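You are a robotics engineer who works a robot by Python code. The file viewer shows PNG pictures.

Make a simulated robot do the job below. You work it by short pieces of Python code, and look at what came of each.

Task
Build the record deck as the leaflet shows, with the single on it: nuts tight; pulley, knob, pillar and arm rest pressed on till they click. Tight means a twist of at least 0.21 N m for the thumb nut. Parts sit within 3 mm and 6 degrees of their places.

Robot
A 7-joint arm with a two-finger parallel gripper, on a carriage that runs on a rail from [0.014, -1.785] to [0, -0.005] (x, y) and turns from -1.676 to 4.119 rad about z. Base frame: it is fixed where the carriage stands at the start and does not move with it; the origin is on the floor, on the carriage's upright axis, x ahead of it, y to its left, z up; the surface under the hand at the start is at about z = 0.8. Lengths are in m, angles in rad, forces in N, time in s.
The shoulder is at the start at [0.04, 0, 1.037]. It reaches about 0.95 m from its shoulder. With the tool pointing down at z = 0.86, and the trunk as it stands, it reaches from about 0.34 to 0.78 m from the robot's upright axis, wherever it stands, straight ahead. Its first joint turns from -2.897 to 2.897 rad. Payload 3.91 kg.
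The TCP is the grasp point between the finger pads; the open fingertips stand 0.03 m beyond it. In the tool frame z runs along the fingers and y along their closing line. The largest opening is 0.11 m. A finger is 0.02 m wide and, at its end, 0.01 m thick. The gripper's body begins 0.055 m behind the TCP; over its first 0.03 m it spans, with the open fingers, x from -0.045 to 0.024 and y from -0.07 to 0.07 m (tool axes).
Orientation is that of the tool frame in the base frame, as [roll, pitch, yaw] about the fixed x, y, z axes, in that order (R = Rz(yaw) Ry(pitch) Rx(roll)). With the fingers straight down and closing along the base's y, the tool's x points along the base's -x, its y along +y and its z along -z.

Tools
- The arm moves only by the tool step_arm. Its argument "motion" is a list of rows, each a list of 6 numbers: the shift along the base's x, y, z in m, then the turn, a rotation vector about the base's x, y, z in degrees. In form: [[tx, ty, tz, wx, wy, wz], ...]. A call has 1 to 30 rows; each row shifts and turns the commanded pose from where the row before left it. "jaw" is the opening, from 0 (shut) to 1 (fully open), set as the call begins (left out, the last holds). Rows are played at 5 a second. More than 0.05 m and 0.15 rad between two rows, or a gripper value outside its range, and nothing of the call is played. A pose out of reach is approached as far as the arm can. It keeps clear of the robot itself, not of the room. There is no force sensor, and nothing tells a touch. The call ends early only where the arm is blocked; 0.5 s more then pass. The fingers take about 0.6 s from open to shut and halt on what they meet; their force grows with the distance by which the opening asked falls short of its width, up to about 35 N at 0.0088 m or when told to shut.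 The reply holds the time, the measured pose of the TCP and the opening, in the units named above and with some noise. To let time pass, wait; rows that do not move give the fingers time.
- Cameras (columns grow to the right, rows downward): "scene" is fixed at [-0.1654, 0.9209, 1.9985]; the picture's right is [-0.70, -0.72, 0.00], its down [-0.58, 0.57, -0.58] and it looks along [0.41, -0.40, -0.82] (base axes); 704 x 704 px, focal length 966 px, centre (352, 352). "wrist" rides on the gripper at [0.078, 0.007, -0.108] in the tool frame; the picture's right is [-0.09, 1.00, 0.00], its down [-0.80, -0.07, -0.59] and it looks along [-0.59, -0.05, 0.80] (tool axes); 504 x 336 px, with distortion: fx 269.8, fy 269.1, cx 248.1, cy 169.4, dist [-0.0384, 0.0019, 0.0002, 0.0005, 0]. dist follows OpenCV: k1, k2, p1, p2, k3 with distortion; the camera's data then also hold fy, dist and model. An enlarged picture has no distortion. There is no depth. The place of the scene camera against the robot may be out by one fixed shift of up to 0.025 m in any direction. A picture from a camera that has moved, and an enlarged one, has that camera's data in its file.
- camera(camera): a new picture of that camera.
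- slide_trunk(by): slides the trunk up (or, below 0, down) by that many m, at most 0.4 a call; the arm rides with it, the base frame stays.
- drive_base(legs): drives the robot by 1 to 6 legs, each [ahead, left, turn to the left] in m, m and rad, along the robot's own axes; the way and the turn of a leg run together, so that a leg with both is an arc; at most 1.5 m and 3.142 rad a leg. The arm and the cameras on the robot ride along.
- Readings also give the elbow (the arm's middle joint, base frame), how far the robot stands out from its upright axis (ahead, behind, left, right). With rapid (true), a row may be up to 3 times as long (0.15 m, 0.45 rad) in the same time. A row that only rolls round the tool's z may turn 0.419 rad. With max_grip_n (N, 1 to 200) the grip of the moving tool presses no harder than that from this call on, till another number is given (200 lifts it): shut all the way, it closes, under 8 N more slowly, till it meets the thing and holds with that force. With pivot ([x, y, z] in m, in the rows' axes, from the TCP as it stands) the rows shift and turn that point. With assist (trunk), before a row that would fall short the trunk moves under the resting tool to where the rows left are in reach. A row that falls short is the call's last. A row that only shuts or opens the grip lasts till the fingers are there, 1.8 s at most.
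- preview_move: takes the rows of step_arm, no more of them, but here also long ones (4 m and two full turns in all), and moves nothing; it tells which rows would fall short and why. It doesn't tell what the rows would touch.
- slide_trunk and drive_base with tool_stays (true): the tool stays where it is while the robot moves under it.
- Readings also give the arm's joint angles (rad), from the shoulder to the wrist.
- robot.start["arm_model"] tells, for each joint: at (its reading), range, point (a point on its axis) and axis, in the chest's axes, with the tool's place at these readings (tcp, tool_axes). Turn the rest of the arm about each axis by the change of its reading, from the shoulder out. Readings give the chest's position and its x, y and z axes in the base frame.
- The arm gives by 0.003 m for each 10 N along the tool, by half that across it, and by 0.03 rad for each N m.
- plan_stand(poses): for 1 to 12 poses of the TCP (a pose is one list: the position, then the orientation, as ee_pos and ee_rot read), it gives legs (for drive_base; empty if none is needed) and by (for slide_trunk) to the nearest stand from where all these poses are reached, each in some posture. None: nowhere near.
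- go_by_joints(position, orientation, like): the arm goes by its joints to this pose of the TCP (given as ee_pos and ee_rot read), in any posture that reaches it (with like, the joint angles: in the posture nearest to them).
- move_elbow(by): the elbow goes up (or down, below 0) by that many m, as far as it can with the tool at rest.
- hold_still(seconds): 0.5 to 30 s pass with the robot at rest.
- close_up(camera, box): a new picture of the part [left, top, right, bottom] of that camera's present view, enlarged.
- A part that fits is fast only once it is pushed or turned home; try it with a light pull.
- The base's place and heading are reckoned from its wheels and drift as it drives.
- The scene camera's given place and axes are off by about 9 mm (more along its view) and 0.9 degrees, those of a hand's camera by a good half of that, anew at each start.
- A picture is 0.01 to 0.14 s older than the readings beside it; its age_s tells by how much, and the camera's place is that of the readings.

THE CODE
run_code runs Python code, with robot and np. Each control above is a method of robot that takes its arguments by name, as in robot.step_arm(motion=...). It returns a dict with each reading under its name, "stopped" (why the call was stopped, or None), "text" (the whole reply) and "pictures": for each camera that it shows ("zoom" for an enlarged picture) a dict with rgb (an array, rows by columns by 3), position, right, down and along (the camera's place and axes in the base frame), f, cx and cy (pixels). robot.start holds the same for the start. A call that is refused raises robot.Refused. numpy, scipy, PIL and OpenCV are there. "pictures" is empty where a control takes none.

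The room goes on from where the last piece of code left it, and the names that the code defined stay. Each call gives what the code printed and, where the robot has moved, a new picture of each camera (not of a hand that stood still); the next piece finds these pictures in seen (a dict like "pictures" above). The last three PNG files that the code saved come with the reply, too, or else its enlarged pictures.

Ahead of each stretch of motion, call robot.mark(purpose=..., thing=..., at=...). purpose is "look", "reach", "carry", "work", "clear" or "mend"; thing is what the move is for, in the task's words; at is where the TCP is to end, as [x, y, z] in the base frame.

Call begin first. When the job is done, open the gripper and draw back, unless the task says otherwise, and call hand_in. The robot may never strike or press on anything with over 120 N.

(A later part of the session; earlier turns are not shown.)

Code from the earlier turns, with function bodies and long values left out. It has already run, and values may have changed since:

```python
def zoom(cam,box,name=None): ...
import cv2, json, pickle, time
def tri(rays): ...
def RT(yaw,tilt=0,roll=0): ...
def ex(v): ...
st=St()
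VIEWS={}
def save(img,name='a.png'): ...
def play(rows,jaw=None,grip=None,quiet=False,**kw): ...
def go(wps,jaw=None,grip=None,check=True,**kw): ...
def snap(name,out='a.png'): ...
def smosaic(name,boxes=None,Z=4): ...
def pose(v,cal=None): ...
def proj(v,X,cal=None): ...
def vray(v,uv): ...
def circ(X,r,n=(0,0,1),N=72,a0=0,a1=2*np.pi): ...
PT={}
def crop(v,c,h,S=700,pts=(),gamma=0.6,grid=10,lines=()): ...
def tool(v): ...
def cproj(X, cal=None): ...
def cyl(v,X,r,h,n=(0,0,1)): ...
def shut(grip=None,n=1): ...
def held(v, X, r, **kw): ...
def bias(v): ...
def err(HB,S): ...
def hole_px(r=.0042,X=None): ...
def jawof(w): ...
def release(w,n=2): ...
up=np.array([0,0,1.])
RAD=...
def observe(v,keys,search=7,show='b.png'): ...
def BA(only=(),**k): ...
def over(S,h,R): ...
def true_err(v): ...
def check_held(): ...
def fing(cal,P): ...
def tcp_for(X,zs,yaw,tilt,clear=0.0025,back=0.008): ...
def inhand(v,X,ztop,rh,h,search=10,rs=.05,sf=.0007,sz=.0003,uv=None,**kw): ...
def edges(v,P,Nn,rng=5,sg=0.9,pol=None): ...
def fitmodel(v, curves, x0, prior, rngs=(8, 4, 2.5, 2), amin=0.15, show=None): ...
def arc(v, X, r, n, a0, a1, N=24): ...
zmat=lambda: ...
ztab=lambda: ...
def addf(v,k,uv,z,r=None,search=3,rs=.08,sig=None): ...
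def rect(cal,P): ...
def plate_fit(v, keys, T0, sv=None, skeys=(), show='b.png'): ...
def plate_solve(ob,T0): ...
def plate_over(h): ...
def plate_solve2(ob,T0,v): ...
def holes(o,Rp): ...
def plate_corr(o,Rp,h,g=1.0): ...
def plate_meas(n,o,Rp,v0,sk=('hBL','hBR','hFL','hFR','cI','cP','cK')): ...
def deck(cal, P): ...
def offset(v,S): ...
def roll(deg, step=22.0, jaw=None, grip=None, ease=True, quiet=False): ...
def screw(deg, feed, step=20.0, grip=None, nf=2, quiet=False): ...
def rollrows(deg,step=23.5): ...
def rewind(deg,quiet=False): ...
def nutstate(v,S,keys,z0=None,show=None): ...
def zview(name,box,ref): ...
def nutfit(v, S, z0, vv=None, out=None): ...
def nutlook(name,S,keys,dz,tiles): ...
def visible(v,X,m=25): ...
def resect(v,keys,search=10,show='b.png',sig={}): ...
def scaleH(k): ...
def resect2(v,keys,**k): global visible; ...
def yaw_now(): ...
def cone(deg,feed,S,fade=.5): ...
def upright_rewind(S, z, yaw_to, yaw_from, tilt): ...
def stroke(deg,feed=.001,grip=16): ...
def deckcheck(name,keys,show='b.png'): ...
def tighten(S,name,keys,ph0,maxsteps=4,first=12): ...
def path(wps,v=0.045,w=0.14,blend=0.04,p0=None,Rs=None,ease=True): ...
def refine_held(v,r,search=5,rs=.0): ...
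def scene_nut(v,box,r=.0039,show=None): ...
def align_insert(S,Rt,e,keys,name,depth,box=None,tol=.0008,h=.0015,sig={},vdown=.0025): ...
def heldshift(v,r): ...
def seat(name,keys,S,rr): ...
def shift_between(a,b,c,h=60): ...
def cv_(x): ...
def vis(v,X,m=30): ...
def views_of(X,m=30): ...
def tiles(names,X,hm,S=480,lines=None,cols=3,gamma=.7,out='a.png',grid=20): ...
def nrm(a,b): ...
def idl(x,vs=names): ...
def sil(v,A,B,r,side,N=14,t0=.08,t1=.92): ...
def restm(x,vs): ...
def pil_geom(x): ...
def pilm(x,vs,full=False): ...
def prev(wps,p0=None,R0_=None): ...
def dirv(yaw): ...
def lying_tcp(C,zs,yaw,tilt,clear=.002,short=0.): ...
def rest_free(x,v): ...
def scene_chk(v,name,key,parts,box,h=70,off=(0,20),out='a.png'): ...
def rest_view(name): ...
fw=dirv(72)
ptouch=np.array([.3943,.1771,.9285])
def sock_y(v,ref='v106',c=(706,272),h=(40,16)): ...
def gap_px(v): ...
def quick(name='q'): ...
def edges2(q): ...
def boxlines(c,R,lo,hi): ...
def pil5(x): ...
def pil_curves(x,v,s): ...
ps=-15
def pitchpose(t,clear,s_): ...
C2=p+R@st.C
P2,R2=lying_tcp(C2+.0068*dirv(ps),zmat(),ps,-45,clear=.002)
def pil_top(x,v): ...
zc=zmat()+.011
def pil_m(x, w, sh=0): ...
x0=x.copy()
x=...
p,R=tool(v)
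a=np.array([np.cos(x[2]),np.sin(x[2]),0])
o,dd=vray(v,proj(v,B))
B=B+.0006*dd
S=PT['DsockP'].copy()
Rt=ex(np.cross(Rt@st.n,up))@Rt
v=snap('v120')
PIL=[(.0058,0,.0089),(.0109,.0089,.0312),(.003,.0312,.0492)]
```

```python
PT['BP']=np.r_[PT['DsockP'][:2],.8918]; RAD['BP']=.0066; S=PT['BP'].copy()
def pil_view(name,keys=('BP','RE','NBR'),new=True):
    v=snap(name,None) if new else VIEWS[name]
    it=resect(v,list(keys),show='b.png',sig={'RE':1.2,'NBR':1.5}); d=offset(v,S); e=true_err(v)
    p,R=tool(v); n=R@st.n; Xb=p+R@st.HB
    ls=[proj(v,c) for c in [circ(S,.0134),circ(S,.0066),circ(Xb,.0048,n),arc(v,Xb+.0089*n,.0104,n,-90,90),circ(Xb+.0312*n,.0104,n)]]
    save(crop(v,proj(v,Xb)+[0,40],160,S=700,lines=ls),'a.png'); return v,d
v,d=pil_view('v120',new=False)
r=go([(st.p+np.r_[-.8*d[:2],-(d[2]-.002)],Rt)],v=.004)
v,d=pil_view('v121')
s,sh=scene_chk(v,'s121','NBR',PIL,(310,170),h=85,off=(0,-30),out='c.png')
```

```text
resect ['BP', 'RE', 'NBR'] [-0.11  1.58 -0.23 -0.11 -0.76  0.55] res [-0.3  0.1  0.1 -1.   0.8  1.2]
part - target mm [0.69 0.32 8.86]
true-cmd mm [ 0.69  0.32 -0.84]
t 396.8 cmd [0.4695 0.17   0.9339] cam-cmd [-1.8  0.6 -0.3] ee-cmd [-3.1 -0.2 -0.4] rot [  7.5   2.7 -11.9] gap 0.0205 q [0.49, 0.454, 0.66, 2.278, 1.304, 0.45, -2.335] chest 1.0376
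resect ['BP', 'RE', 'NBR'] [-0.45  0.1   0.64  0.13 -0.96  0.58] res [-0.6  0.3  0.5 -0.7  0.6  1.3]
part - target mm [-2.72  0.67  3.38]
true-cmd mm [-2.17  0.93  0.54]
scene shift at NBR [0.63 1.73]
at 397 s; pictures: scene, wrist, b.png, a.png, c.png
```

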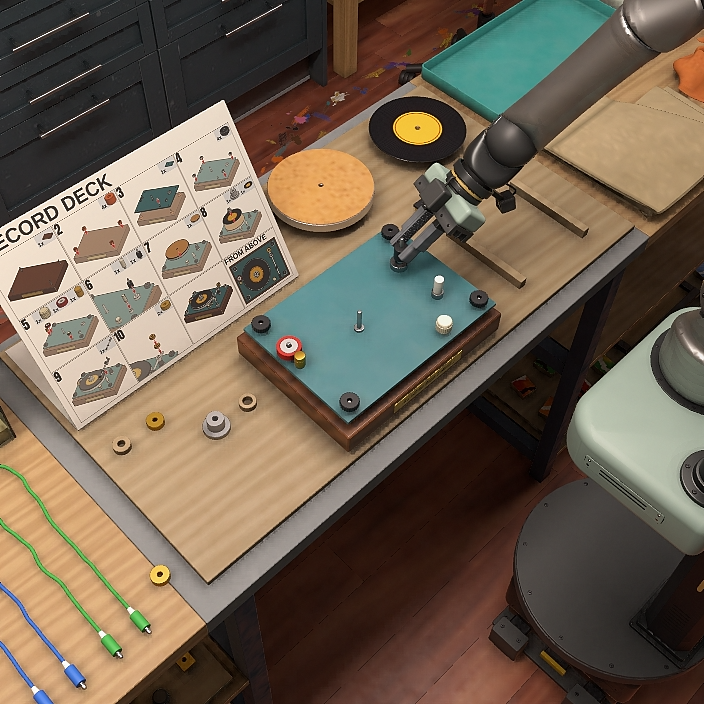

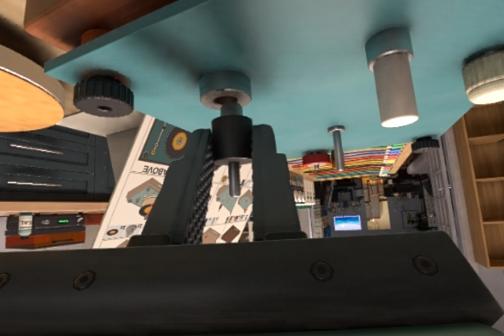

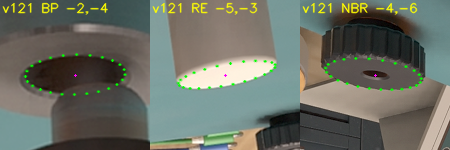

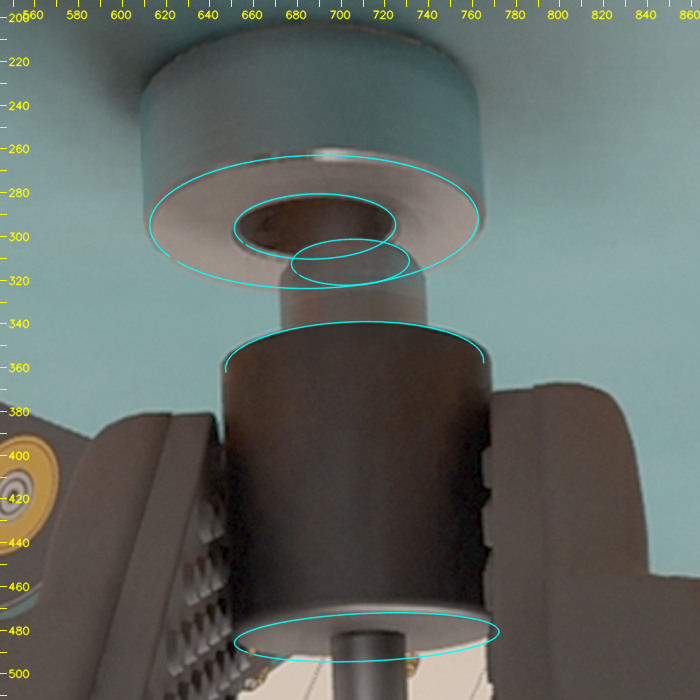

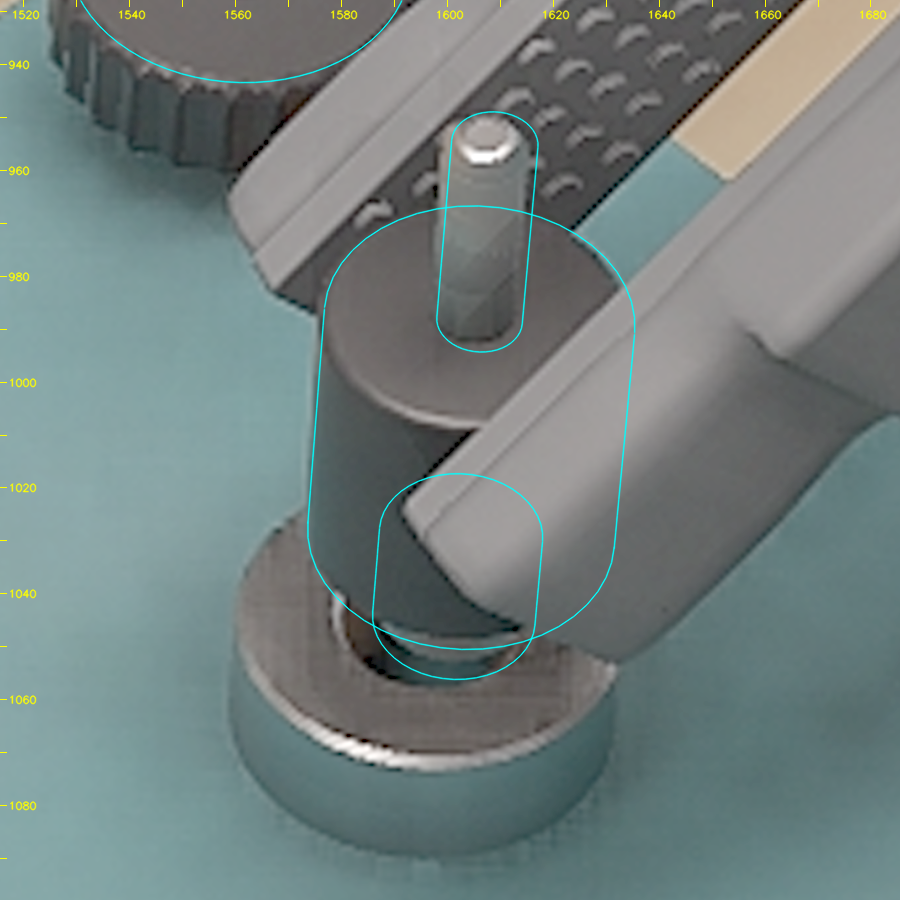

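```python
r=go([(st.p+np.array([.0021,-.0007,-.0016]),Rt)],v=.002)
v,d=pil_view('v122')
s,sh=scene_chk(v,'s122','NBR',PIL,(310,170),h=85,off=(0,-30),out='c.png')
```

```text
t 397.4 cmd [0.4716 0.1693 0.9323] cam-cmd [-0.4  1.5 -1.3] ee-cmd [-1.9  0.9 -0.5] rot [ 7.2  6.6 -2.2] gap 0.0205 q [0.483, 0.468, 0.653, 2.264, 1.281, 0.454, -2.327] chest 1.0376
resect ['BP', 'RE', 'NBR'] [-0.33 -0.8   0.48  0.01 -0.3   0.15] res [-0.3 -0.1  0.4 -0.1 -0.1  3.8]
part - target mm [ 0.56 -0.02  0.51]
true-cmd mm [-0.98  0.94 -0.73]
scene shift at NBR [0.76 1.86]
at 397 s; pictures: scene, wrist, b.png, a.png, c.png
```

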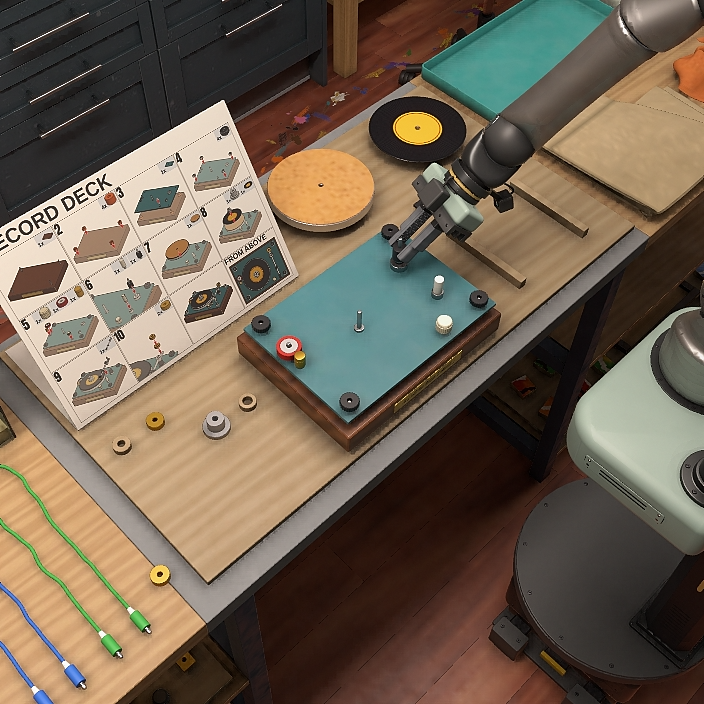

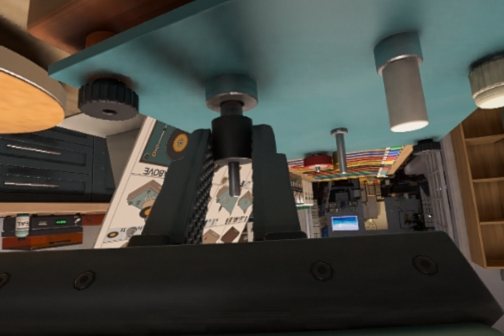

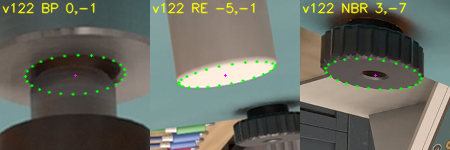

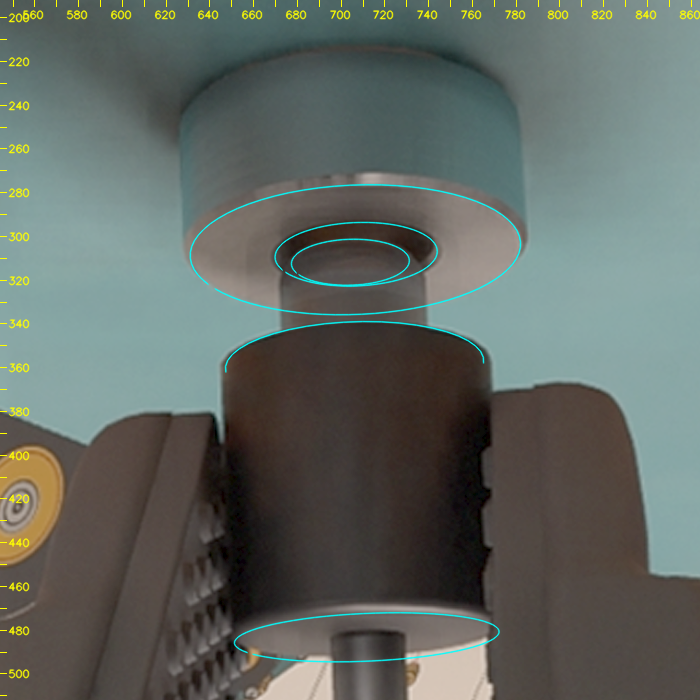

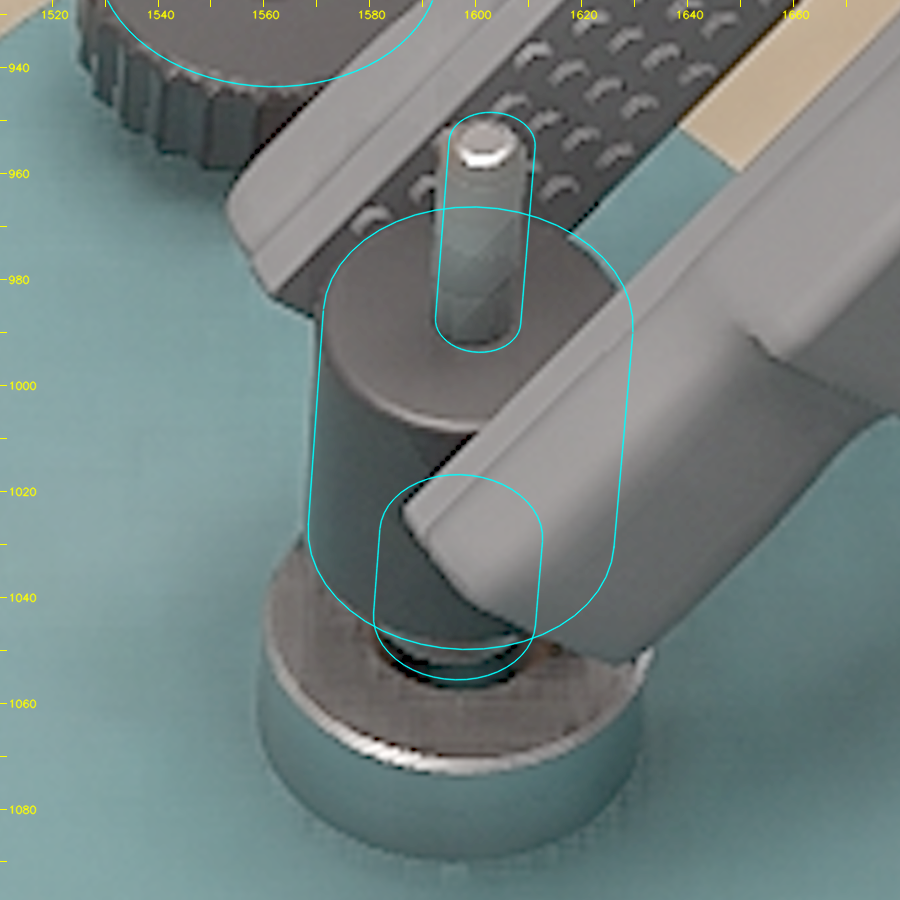

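```python
r=go([(st.p+np.array([-.0002,-.0001,-.0062]),Rt)],v=.002)
v,d=pil_view('v123',keys=('RE','NBR','DcS'))
assert d[2]<-.004
fw=dirv(70); ptouch=st.p-(d[2]+.0089)*up
robot.mark(purpose='work',thing='pillar',at=list(ptouch-.007*up))
r=go([(ptouch,Rt),(ptouch-.0068*up+.0012*fw,Rt)],v=.002,blend=.0005)
v,d=pil_view('v124',keys=('RE','NBR','DcS'))
p=zoom('wrist',[205,95,265,125]); save((255*(p['rgb']/255.)**.55).astype(np.uint8),'c.png')
```

```text
t 398.5 cmd [0.4714 0.1692 0.9261] cam-cmd [-1.1 -0.2  0.8] ee-cmd [-2.   0.2  0.5] rot [ 6.   5.7 -3.5] gap 0.0205 q [0.487, 0.482, 0.656, 2.265, 1.297, 0.443, -2.349] chest 1.0376
resect ['RE', 'NBR', 'DcS'] [ 0.18  1.08  0.12  0.38 -0.42  0.75] res [-0.6 -0.6  0.1  3.   1.8  0.4]
part - target mm [ 0.13  0.07 -3.9 ]
true-cmd mm [-1.21  1.13  1.05]
Traceback (most recent call last):
  File "code156", line 3, in <module>
    assert d[2]<-.004
           ^^^^^^^^^^
AssertionError
at 399 s; pictures: scene, wrist, b.png, a.png
```

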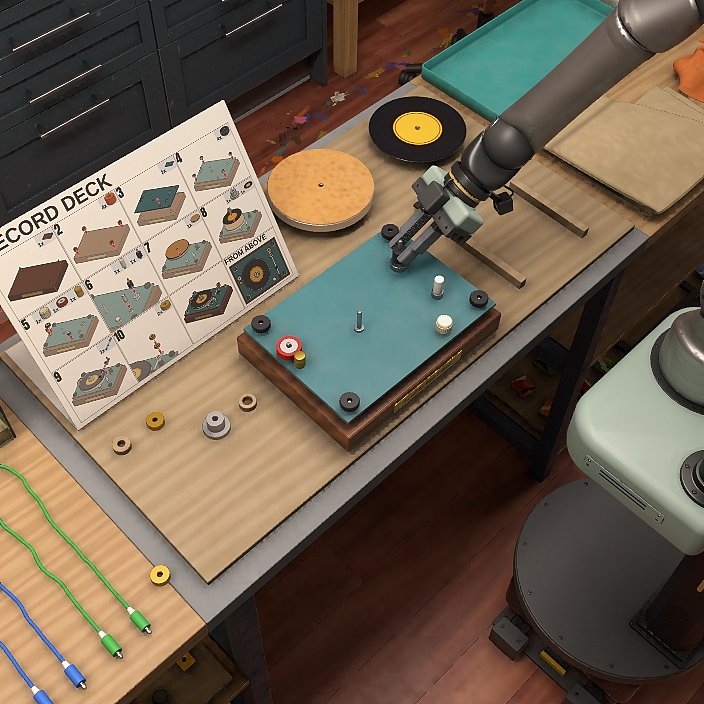

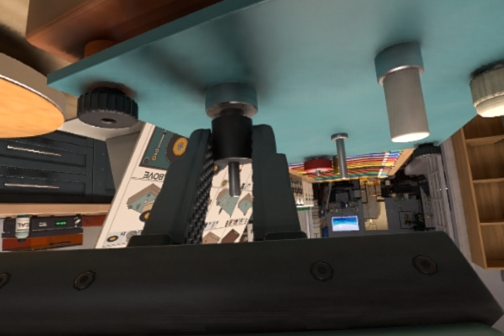

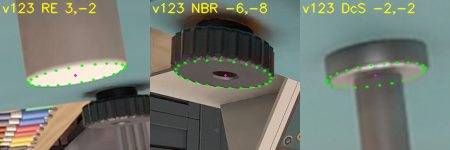

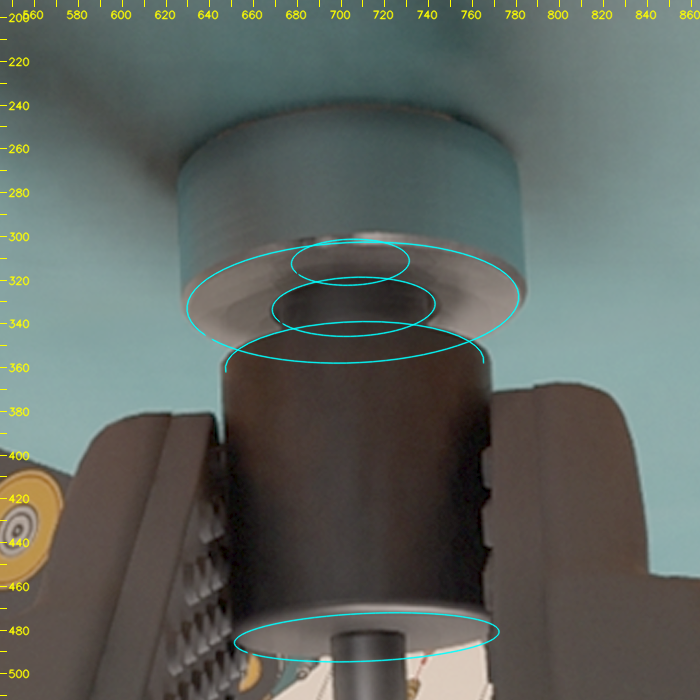

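```python
fw=dirv(70); ptouch=np.r_[st.p[:2],.9220]
robot.mark(purpose='work',thing='pillar',at=list(ptouch-.007*up))
r=go([(ptouch,Rt),(ptouch-.0068*up+.0016*fw,Rt)],v=.002,blend=.0005)
v,d=pil_view('v124',keys=('RE','NBR','DcS'))
p=zoom('wrist',[205,95,265,125]); save((255*(p['rgb']/255.)**.55).astype(np.uint8),'c.png')
```

```text
t 400.2 cmd [0.4719 0.1707 0.9152] cam-cmd [-2.9 -1.6  7.2] ee-cmd [-2.7 -1.7  7.2] rot [13.  -2.3 -0.9] gap 0.0205 q [0.497, 0.503, 0.667, 2.271, 1.33, 0.431, -2.4] chest 1.0373
resect ['RE', 'NBR', 'DcS'] [ 0.8   0.84 -0.14  0.07 -0.7   0.11] res [-0.3 -0.9  0.2  2.   0.1  0.2]
part - target mm [-0.13  0.25 -8.57]
true-cmd mm [-2.02 -0.2   7.33]
at 400 s; pictures: scene, wrist, b.png, a.png, c.png
```

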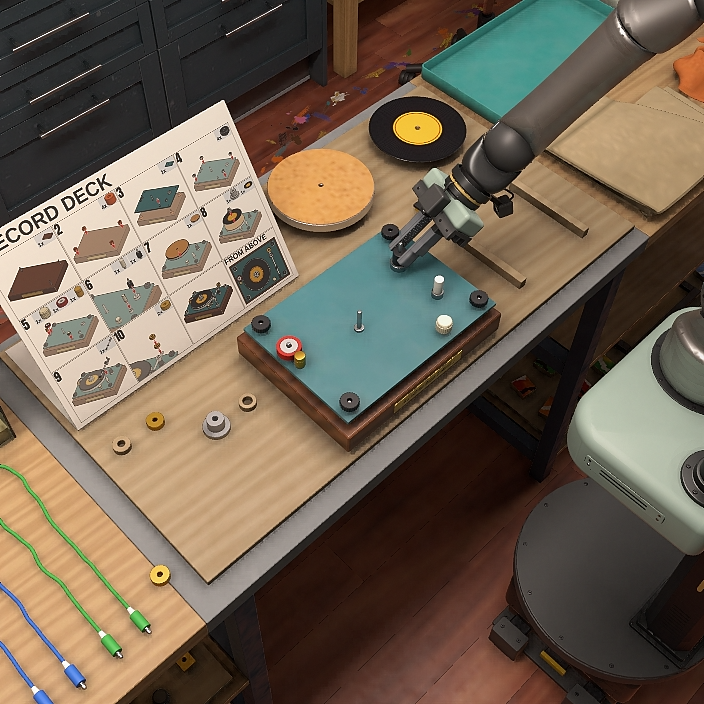

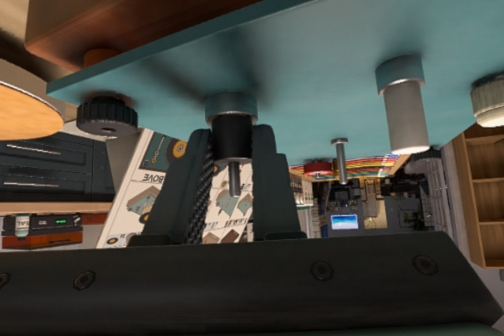

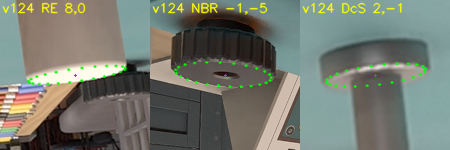

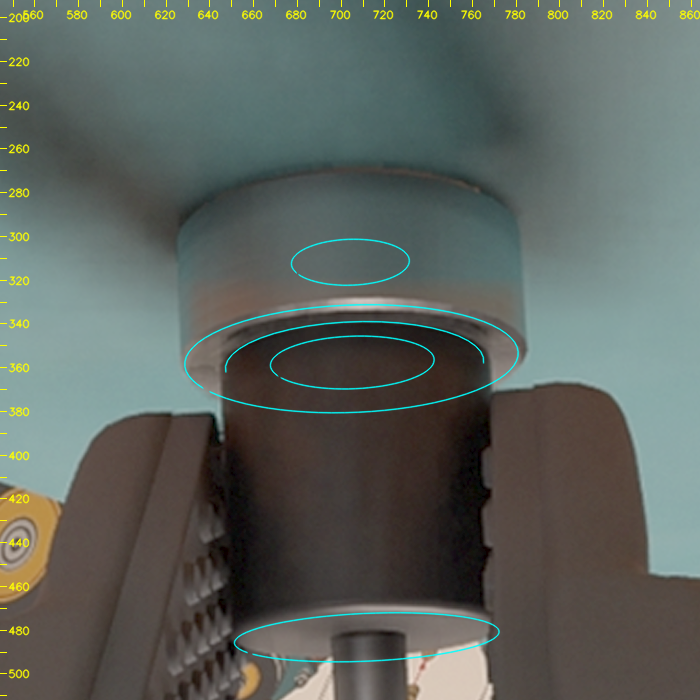

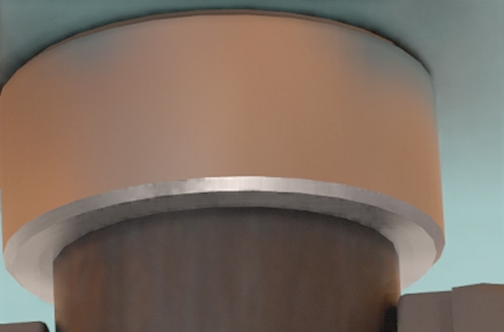

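```python
r=go([(np.r_[ptouch[:2],.9215],Rt)],v=.003)
q2=quick()
r=play([[0,0,0,0,0,0]]*2,jaw=0.0,grip=3)
r=go([(np.r_[ptouch[:2],.9280],Rt)],v=.0015)
v,d=pil_view('v125',keys=('RE','NBR','DcS')); q3=quick()
save(np.hstack([crop(q,(706,310),90,S=600,gamma=.5) for q in (q2,q3)]),'c.png')
```

```text
t 401.1 cmd [0.4714 0.1692 0.9215] cam-cmd [-2.6 -1.3  0.9] ee-cmd [-2.1 -0.1  1. ] rot [11.4 -1.  -0.6] gap 0.0205 q [0.497, 0.499, 0.665, 2.271, 1.321, 0.433, -2.391] chest 1.0366
t 401.8 cmd [0.4714 0.1692 0.9215] cam-cmd [-1.5  0.7  0.1] ee-cmd [-2.2 -0.1  1. ] rot [ 9.4  3.4 -8.5] gap 0.0213 q [0.494, 0.497, 0.665, 2.272, 1.326, 0.428, -2.386] chest 1.0368
t 403.3 cmd [0.4714 0.1692 0.928 ] cam-cmd [-1.8 -0.  -2. ] ee-cmd [-2.2 -0.3 -1.8] rot [ 3.7  4.4 -7.8] gap 0.0213 q [0.487, 0.483, 0.66, 2.269, 1.307, 0.435, -2.356] chest 1.0368
resect ['RE', 'NBR', 'DcS'] [ 0.39  1.43  0.03  0.28 -0.78  0.13] res [-0.2 -1.   0.2  1.4  0.1  0.4]
part - target mm [-0.09  0.49 -4.92]
true-cmd mm [-1.43  1.55 -1.82]
at 403 s; pictures: scene, wrist, b.png, a.png, c.png
```

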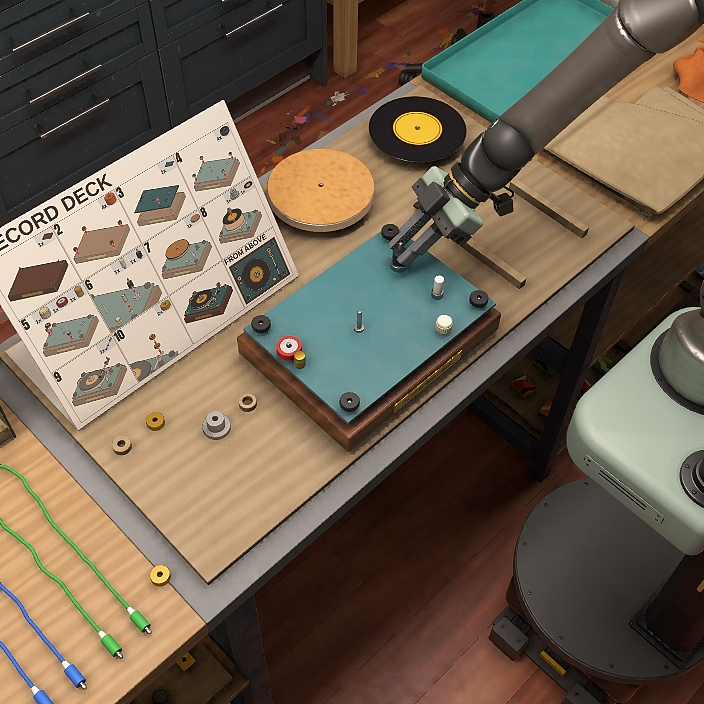

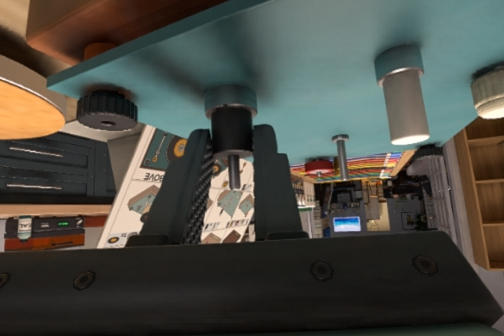

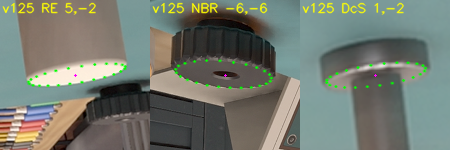

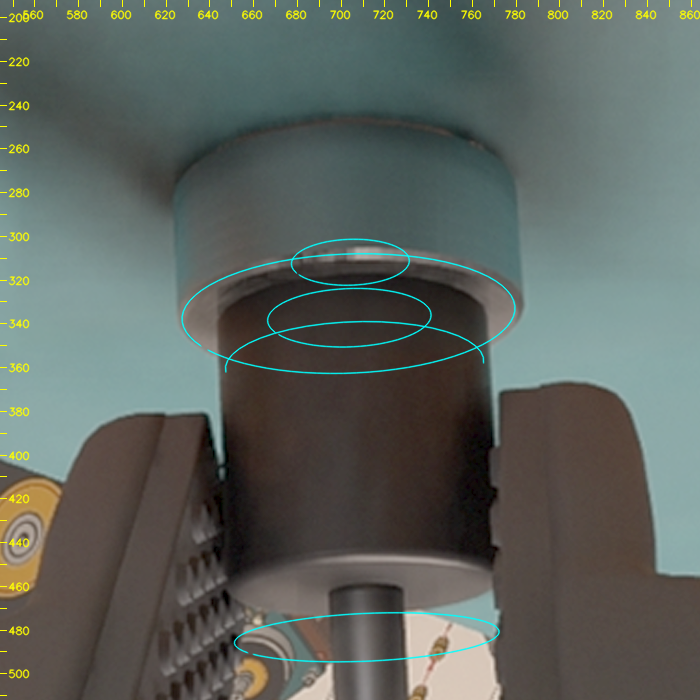

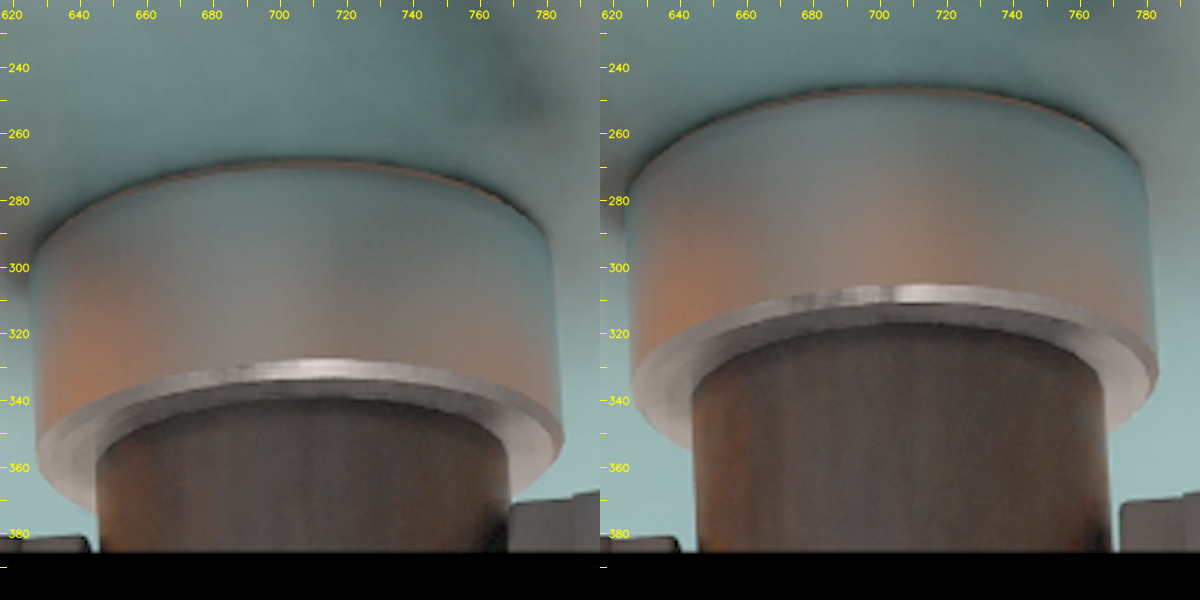

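```python
PT['PI']=np.r_[PT['DsockP'][:2],.9140]; RAD['PI']=.0104
print('platter'); _=views_of(np.array([.715,.125,.845]),10)
print('platter near rim'); _=views_of(np.array([.635,.125,.835]),10)
print('single'); _=views_of(np.array([.707,-.10,.837]),10)
save(crop(VIEWS['s90'],(370*4,160*4),450,S=1300,grid=50,gamma=.8),'a.png')
save(np.vstack([np.hstack([cv2.resize(VIEWS[k]['rgb'],(756,504),interpolation=cv2.INTER_AREA) for k in ks]) for ks in(('v0','v1'),('v11','v12'))]),'b.png')
```

```text
platter
v0 [1057.  562.] 0.512 [ 0.391 -0.026  1.212] True
v85 [ 35. 572.] 0.509 [0.32  0.41  0.992] True
v86 [ 27. 597.] 0.503 [0.322 0.409 0.98 ] True
v87 [ 20. 617.] 0.502 [0.321 0.409 0.972] True
v88 [ 11. 626.] 0.5 [0.322 0.409 0.968] True
v89 [ 15. 626.] 0.501 [0.321 0.409 0.968] True
v114 [372. 595.] 0.69 [0.217 0.603 0.856] False
v115 [369. 603.] 0.689 [0.218 0.603 0.852] False
platter near rim
v1 [601. 623.] 0.46 [0.31  0.171 1.157] True
v56 [1237.  133.] 0.203 [0.576 0.208 1.011] False
v570 [1214.   30.] 0.194 [0.588 0.197 1.009] False
v93 [ 62. 729.] 0.444 [0.391 0.431 1.044] True
v94 [ 45. 742.] 0.438 [0.393 0.431 1.036] True
v114 [280. 584.] 0.635 [0.217 0.603 0.856] False
v115 [277. 592.] 0.634 [0.218 0.603 0.852] False
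v116 [279. 593.] 0.634 [0.217 0.602 0.851] False
single
v0 [679. 567.] 0.496 [ 0.391 -0.026  1.212] True
v114 [151. 601.] 0.857 [0.217 0.603 0.856] False
v115 [148. 609.] 0.856 [0.218 0.603 0.852] False
v116 [150. 608.] 0.856 [0.217 0.602 0.851] False
at 403 s; pictures: a.png, b.png
```

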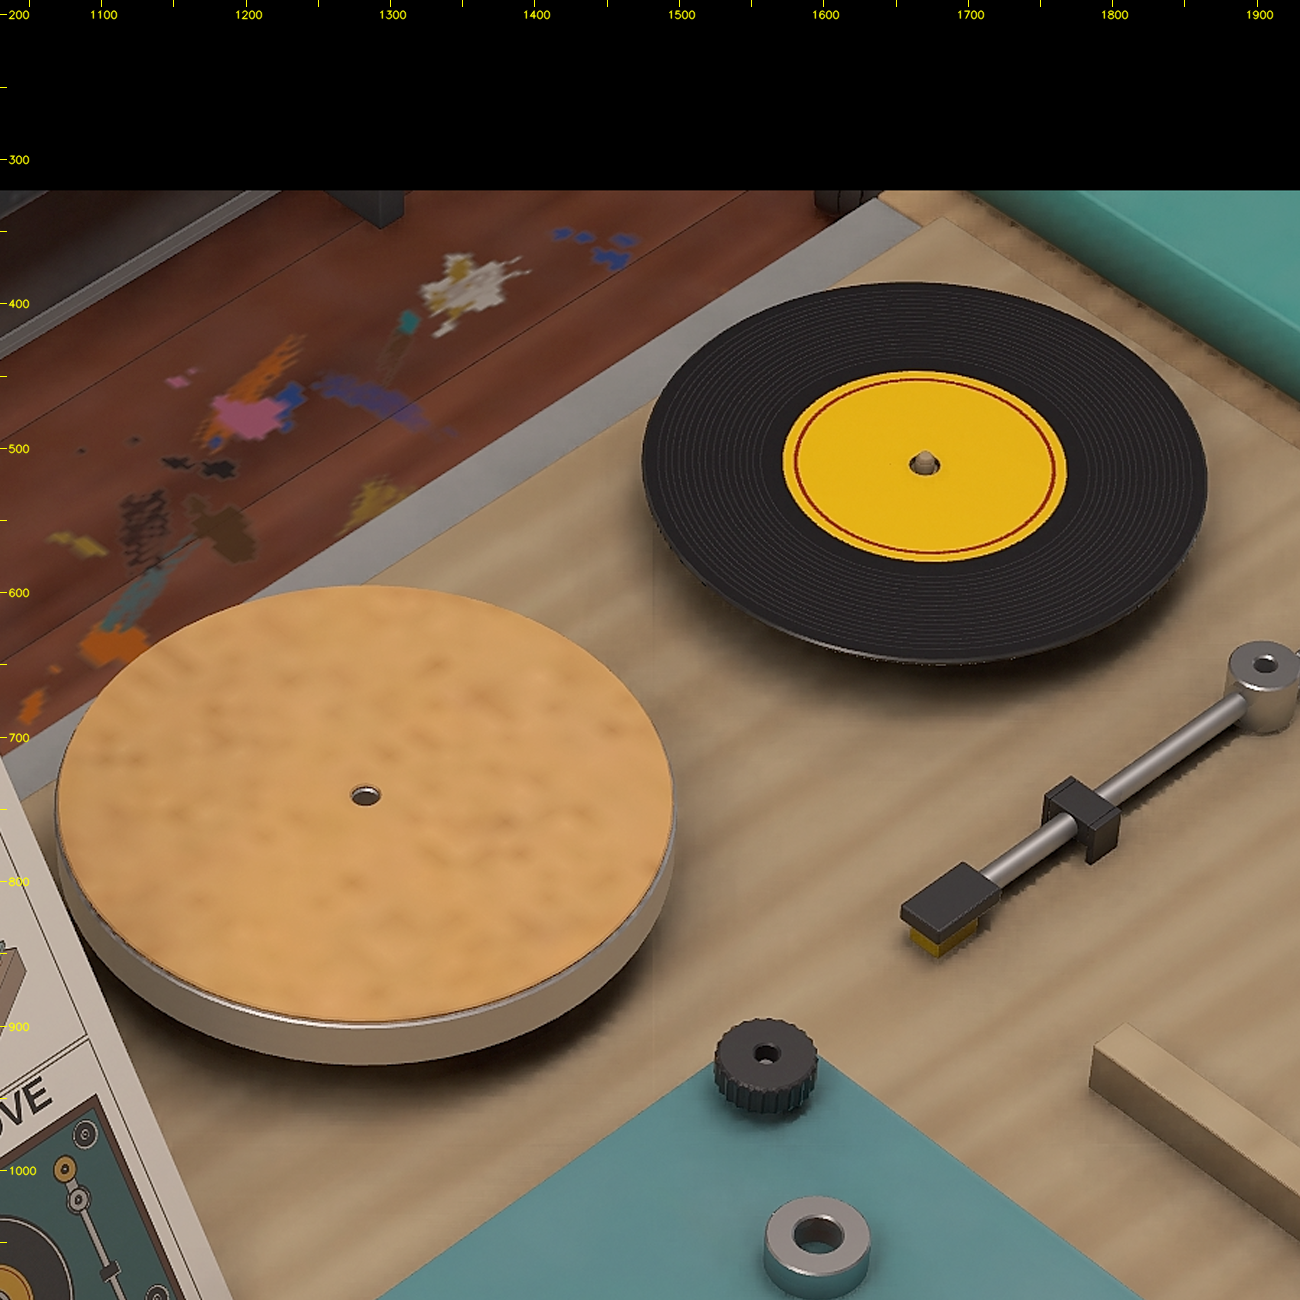

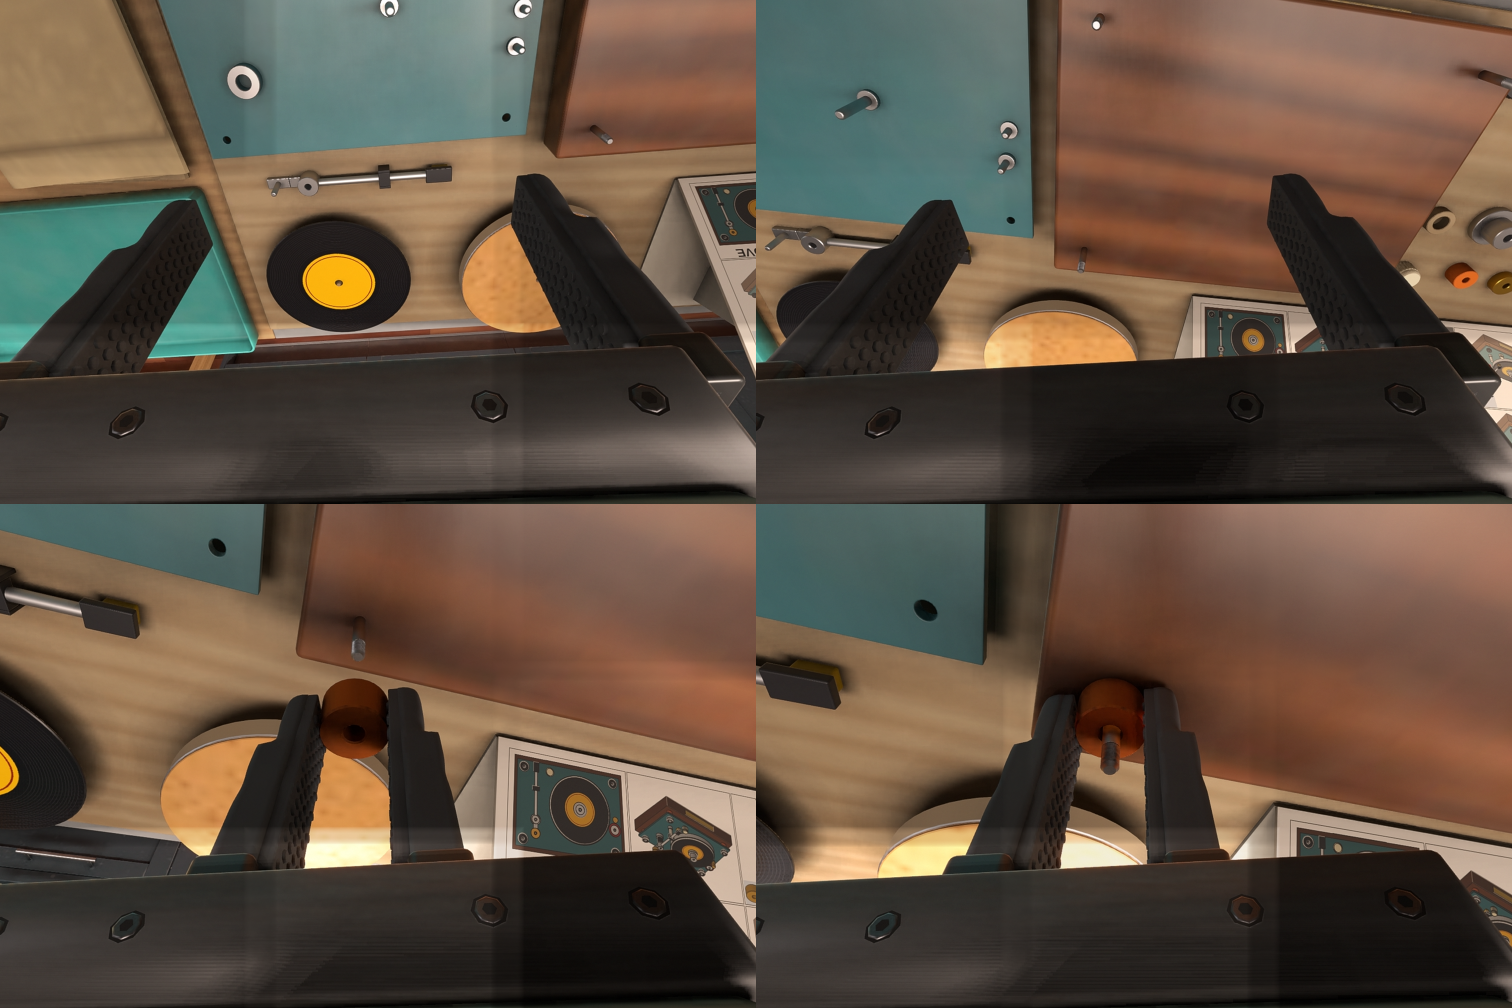

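```python
s=VIEWS['s90']
Xh,er=tri([vray(s,(1281,740)),vray(VIEWS['v86'],(28,607)),vray(VIEWS['v87'],(20,626)),vray(VIEWS['v88'],(15,636))]); print(Xh,er)
def vismask(v,C):
    if v['cam']!='wrist': return np.ones(len(C),bool)
    return np.array([visible(v,X,m=12) for X in C])
def runs(v,C):
    m=vismask(v,C); out=[]; i=0
    while i<len(C):
        if m[i]:
            j=i
            while j<len(C) and m[j]: j+=1
            if j-i>=4: out.append(slice(i,j))
            i=j
        else: i+=1
    return out
def plat_c(x,v):
    return [arc(v,np.r_[x[:2],x[2]],x[3],up,-175,175,90),arc(v,np.r_[x[:2],x[5]],x[4],up,-70,70,40)]
vs=['s90','v0','v1','v11','v12','v85','v88','v120','v124']
x0=np.r_[Xh,.087,.088,Xh[2]-.018]
RUN={k:[runs(VIEWS[k],c) for c in plat_c(x0,VIEWS[k])] for k in vs}
def platm(x,vs):
    return [(VIEWS[k],c[sl]) for k in vs for c,rr in zip(plat_c(x,VIEWS[k]),RUN[k]) for sl in rr]
tiles(vs,Xh,.11,S=500,lines=lambda w:[c[1] for c in platm(x0,[w['name']])],grid=100)
```

```text
[0.7071 0.1332 0.8522] [np.float64(0.0007434900481332435), np.float64(0.0005694181852642574), np.float64(0.0006997120659726178), np.float64(0.00040047649017091035)]
at 403 s; pictures: a.png
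```

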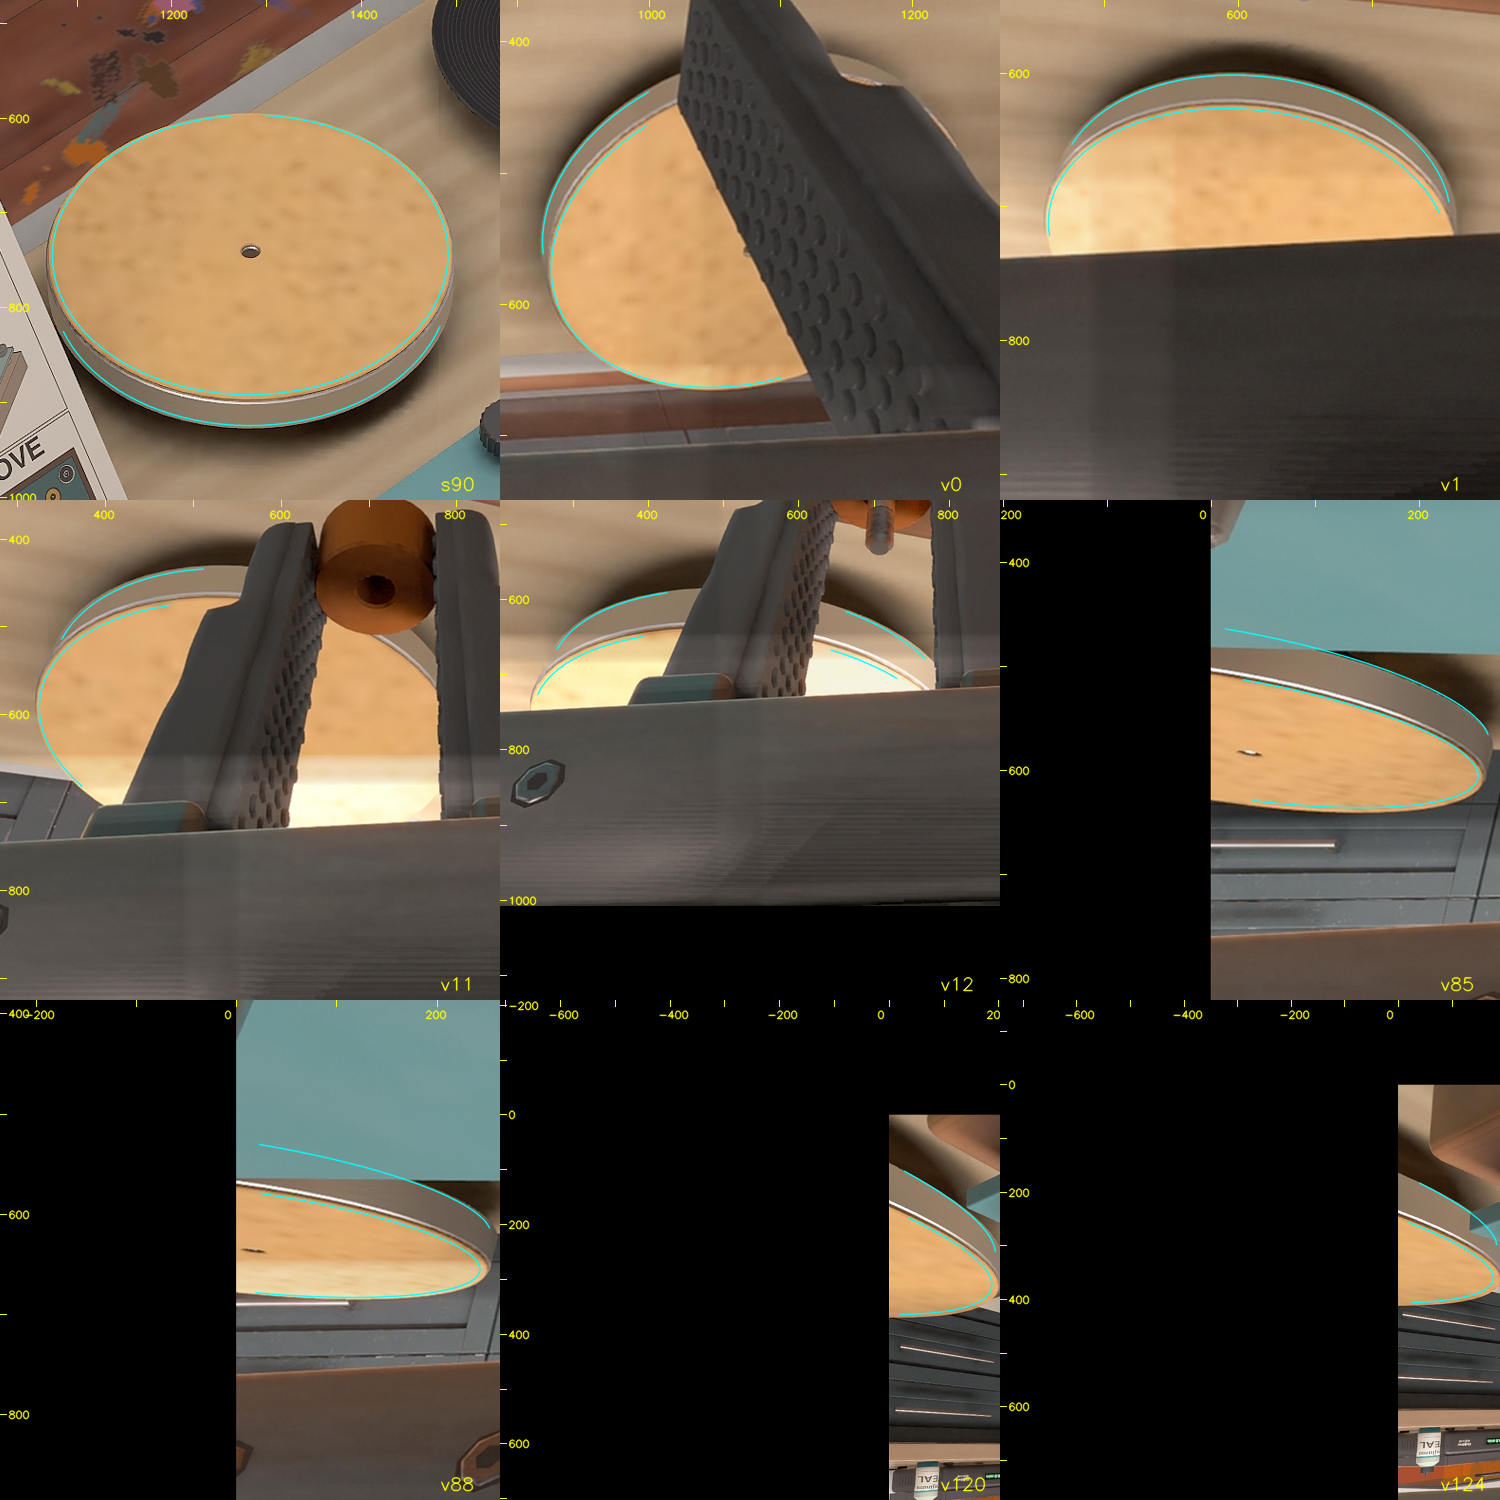

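```python
vs=['s90','v0','v1','v11','v12','v120','v124']
x0=np.r_[.7065,.1333,.8522,.0888,.090,.8345]
xP=fitmodel(None,lambda x:platm(x,vs),x0,lambda x:(x-x0)/.002,rngs=(3,2.5,2,1.5)); print(np.round(xP,4))
def sing_c(x,v):
    return [arc(v,x[:3],x[3],up,95,265,50),arc(v,x[:3],x[4],up,-178,178,60)]
vs2=['s90','v0','v11']
x0=np.r_[PT['single'],.0875,.0438]
RUN2={k:[runs(VIEWS[k],c) for c in sing_c(x0,VIEWS[k])] for k in vs2}
def singm(x,vs): return [(VIEWS[k],c[sl]) for k in vs for c,rr in zip(sing_c(x,VIEWS[k]),RUN2[k]) for sl in rr]
xS=fitmodel(None,lambda x:singm(x,vs2),x0,lambda x:(x-x0)/.002,rngs=(4,2.5,2,1.5)); print(np.round(xS,4))
tiles(['s90','v0','v11'],xS[:3],.11,S=500,lines=lambda w:[c[1] for c in singm(xS,[w['name']])],grid=100,out='b.png')
T=[crop(VIEWS['v120'],(110,240),170,S=700,lines=[proj(VIEWS['v120'],c[1]) for c in platm(xP,['v120'])],grid=50),crop(VIEWS['v56'],(1260,170),250,S=700,grid=50)]
save(np.hstack(T),'a.png')
for k,v_ in VIEWS.items():
    if v_['cam']=='wrist':
        o=pose(v_)[0]
        for nm,X in(('P',np.r_[xP[:2],.82]),('S',np.r_[xS[:2],.825])):
            u=proj(v_,X); el=np.degrees(np.arctan2(o[2]-X[2],np.linalg.norm((o-X)[:2])))
            if (X-o)@pose(v_)[1][:,2]>0 and -100<u[0]<1612 and 0<u[1]<760 and el<22: print(k,nm,np.round(u),round(el,1),end=' | ')
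```

```text
edge med px 0.26 inl 0.89 sd [0.05 0.03 0.05 0.03 0.06 0.09]
[0.706  0.1341 0.8529 0.0888 0.0899 0.8359]
edge med px 0.25 inl 0.97 sd [0.09 0.07 0.1  0.06 0.03]
[ 0.7058 -0.1009  0.8371  0.0867  0.0439]
v85 P [ 62. 516.] 20.0 | v86 P [ 55. 540.] 18.8 | v87 P [ 47. 559.] 17.8 | v88 P [ 39. 567.] 17.3 | v89 P [ 43. 567.] 17.4 | v114 P [371. 562.] 3.1 | v114 S [149. 587.] 2.1 | v115 P [369. 569.] 2.7 | v115 S [146. 594.] 1.8 | v116 P [370. 569.] 2.6 | v116 S [147. 594.] 1.7 |
at 403 s; pictures: b.png, a.png
```

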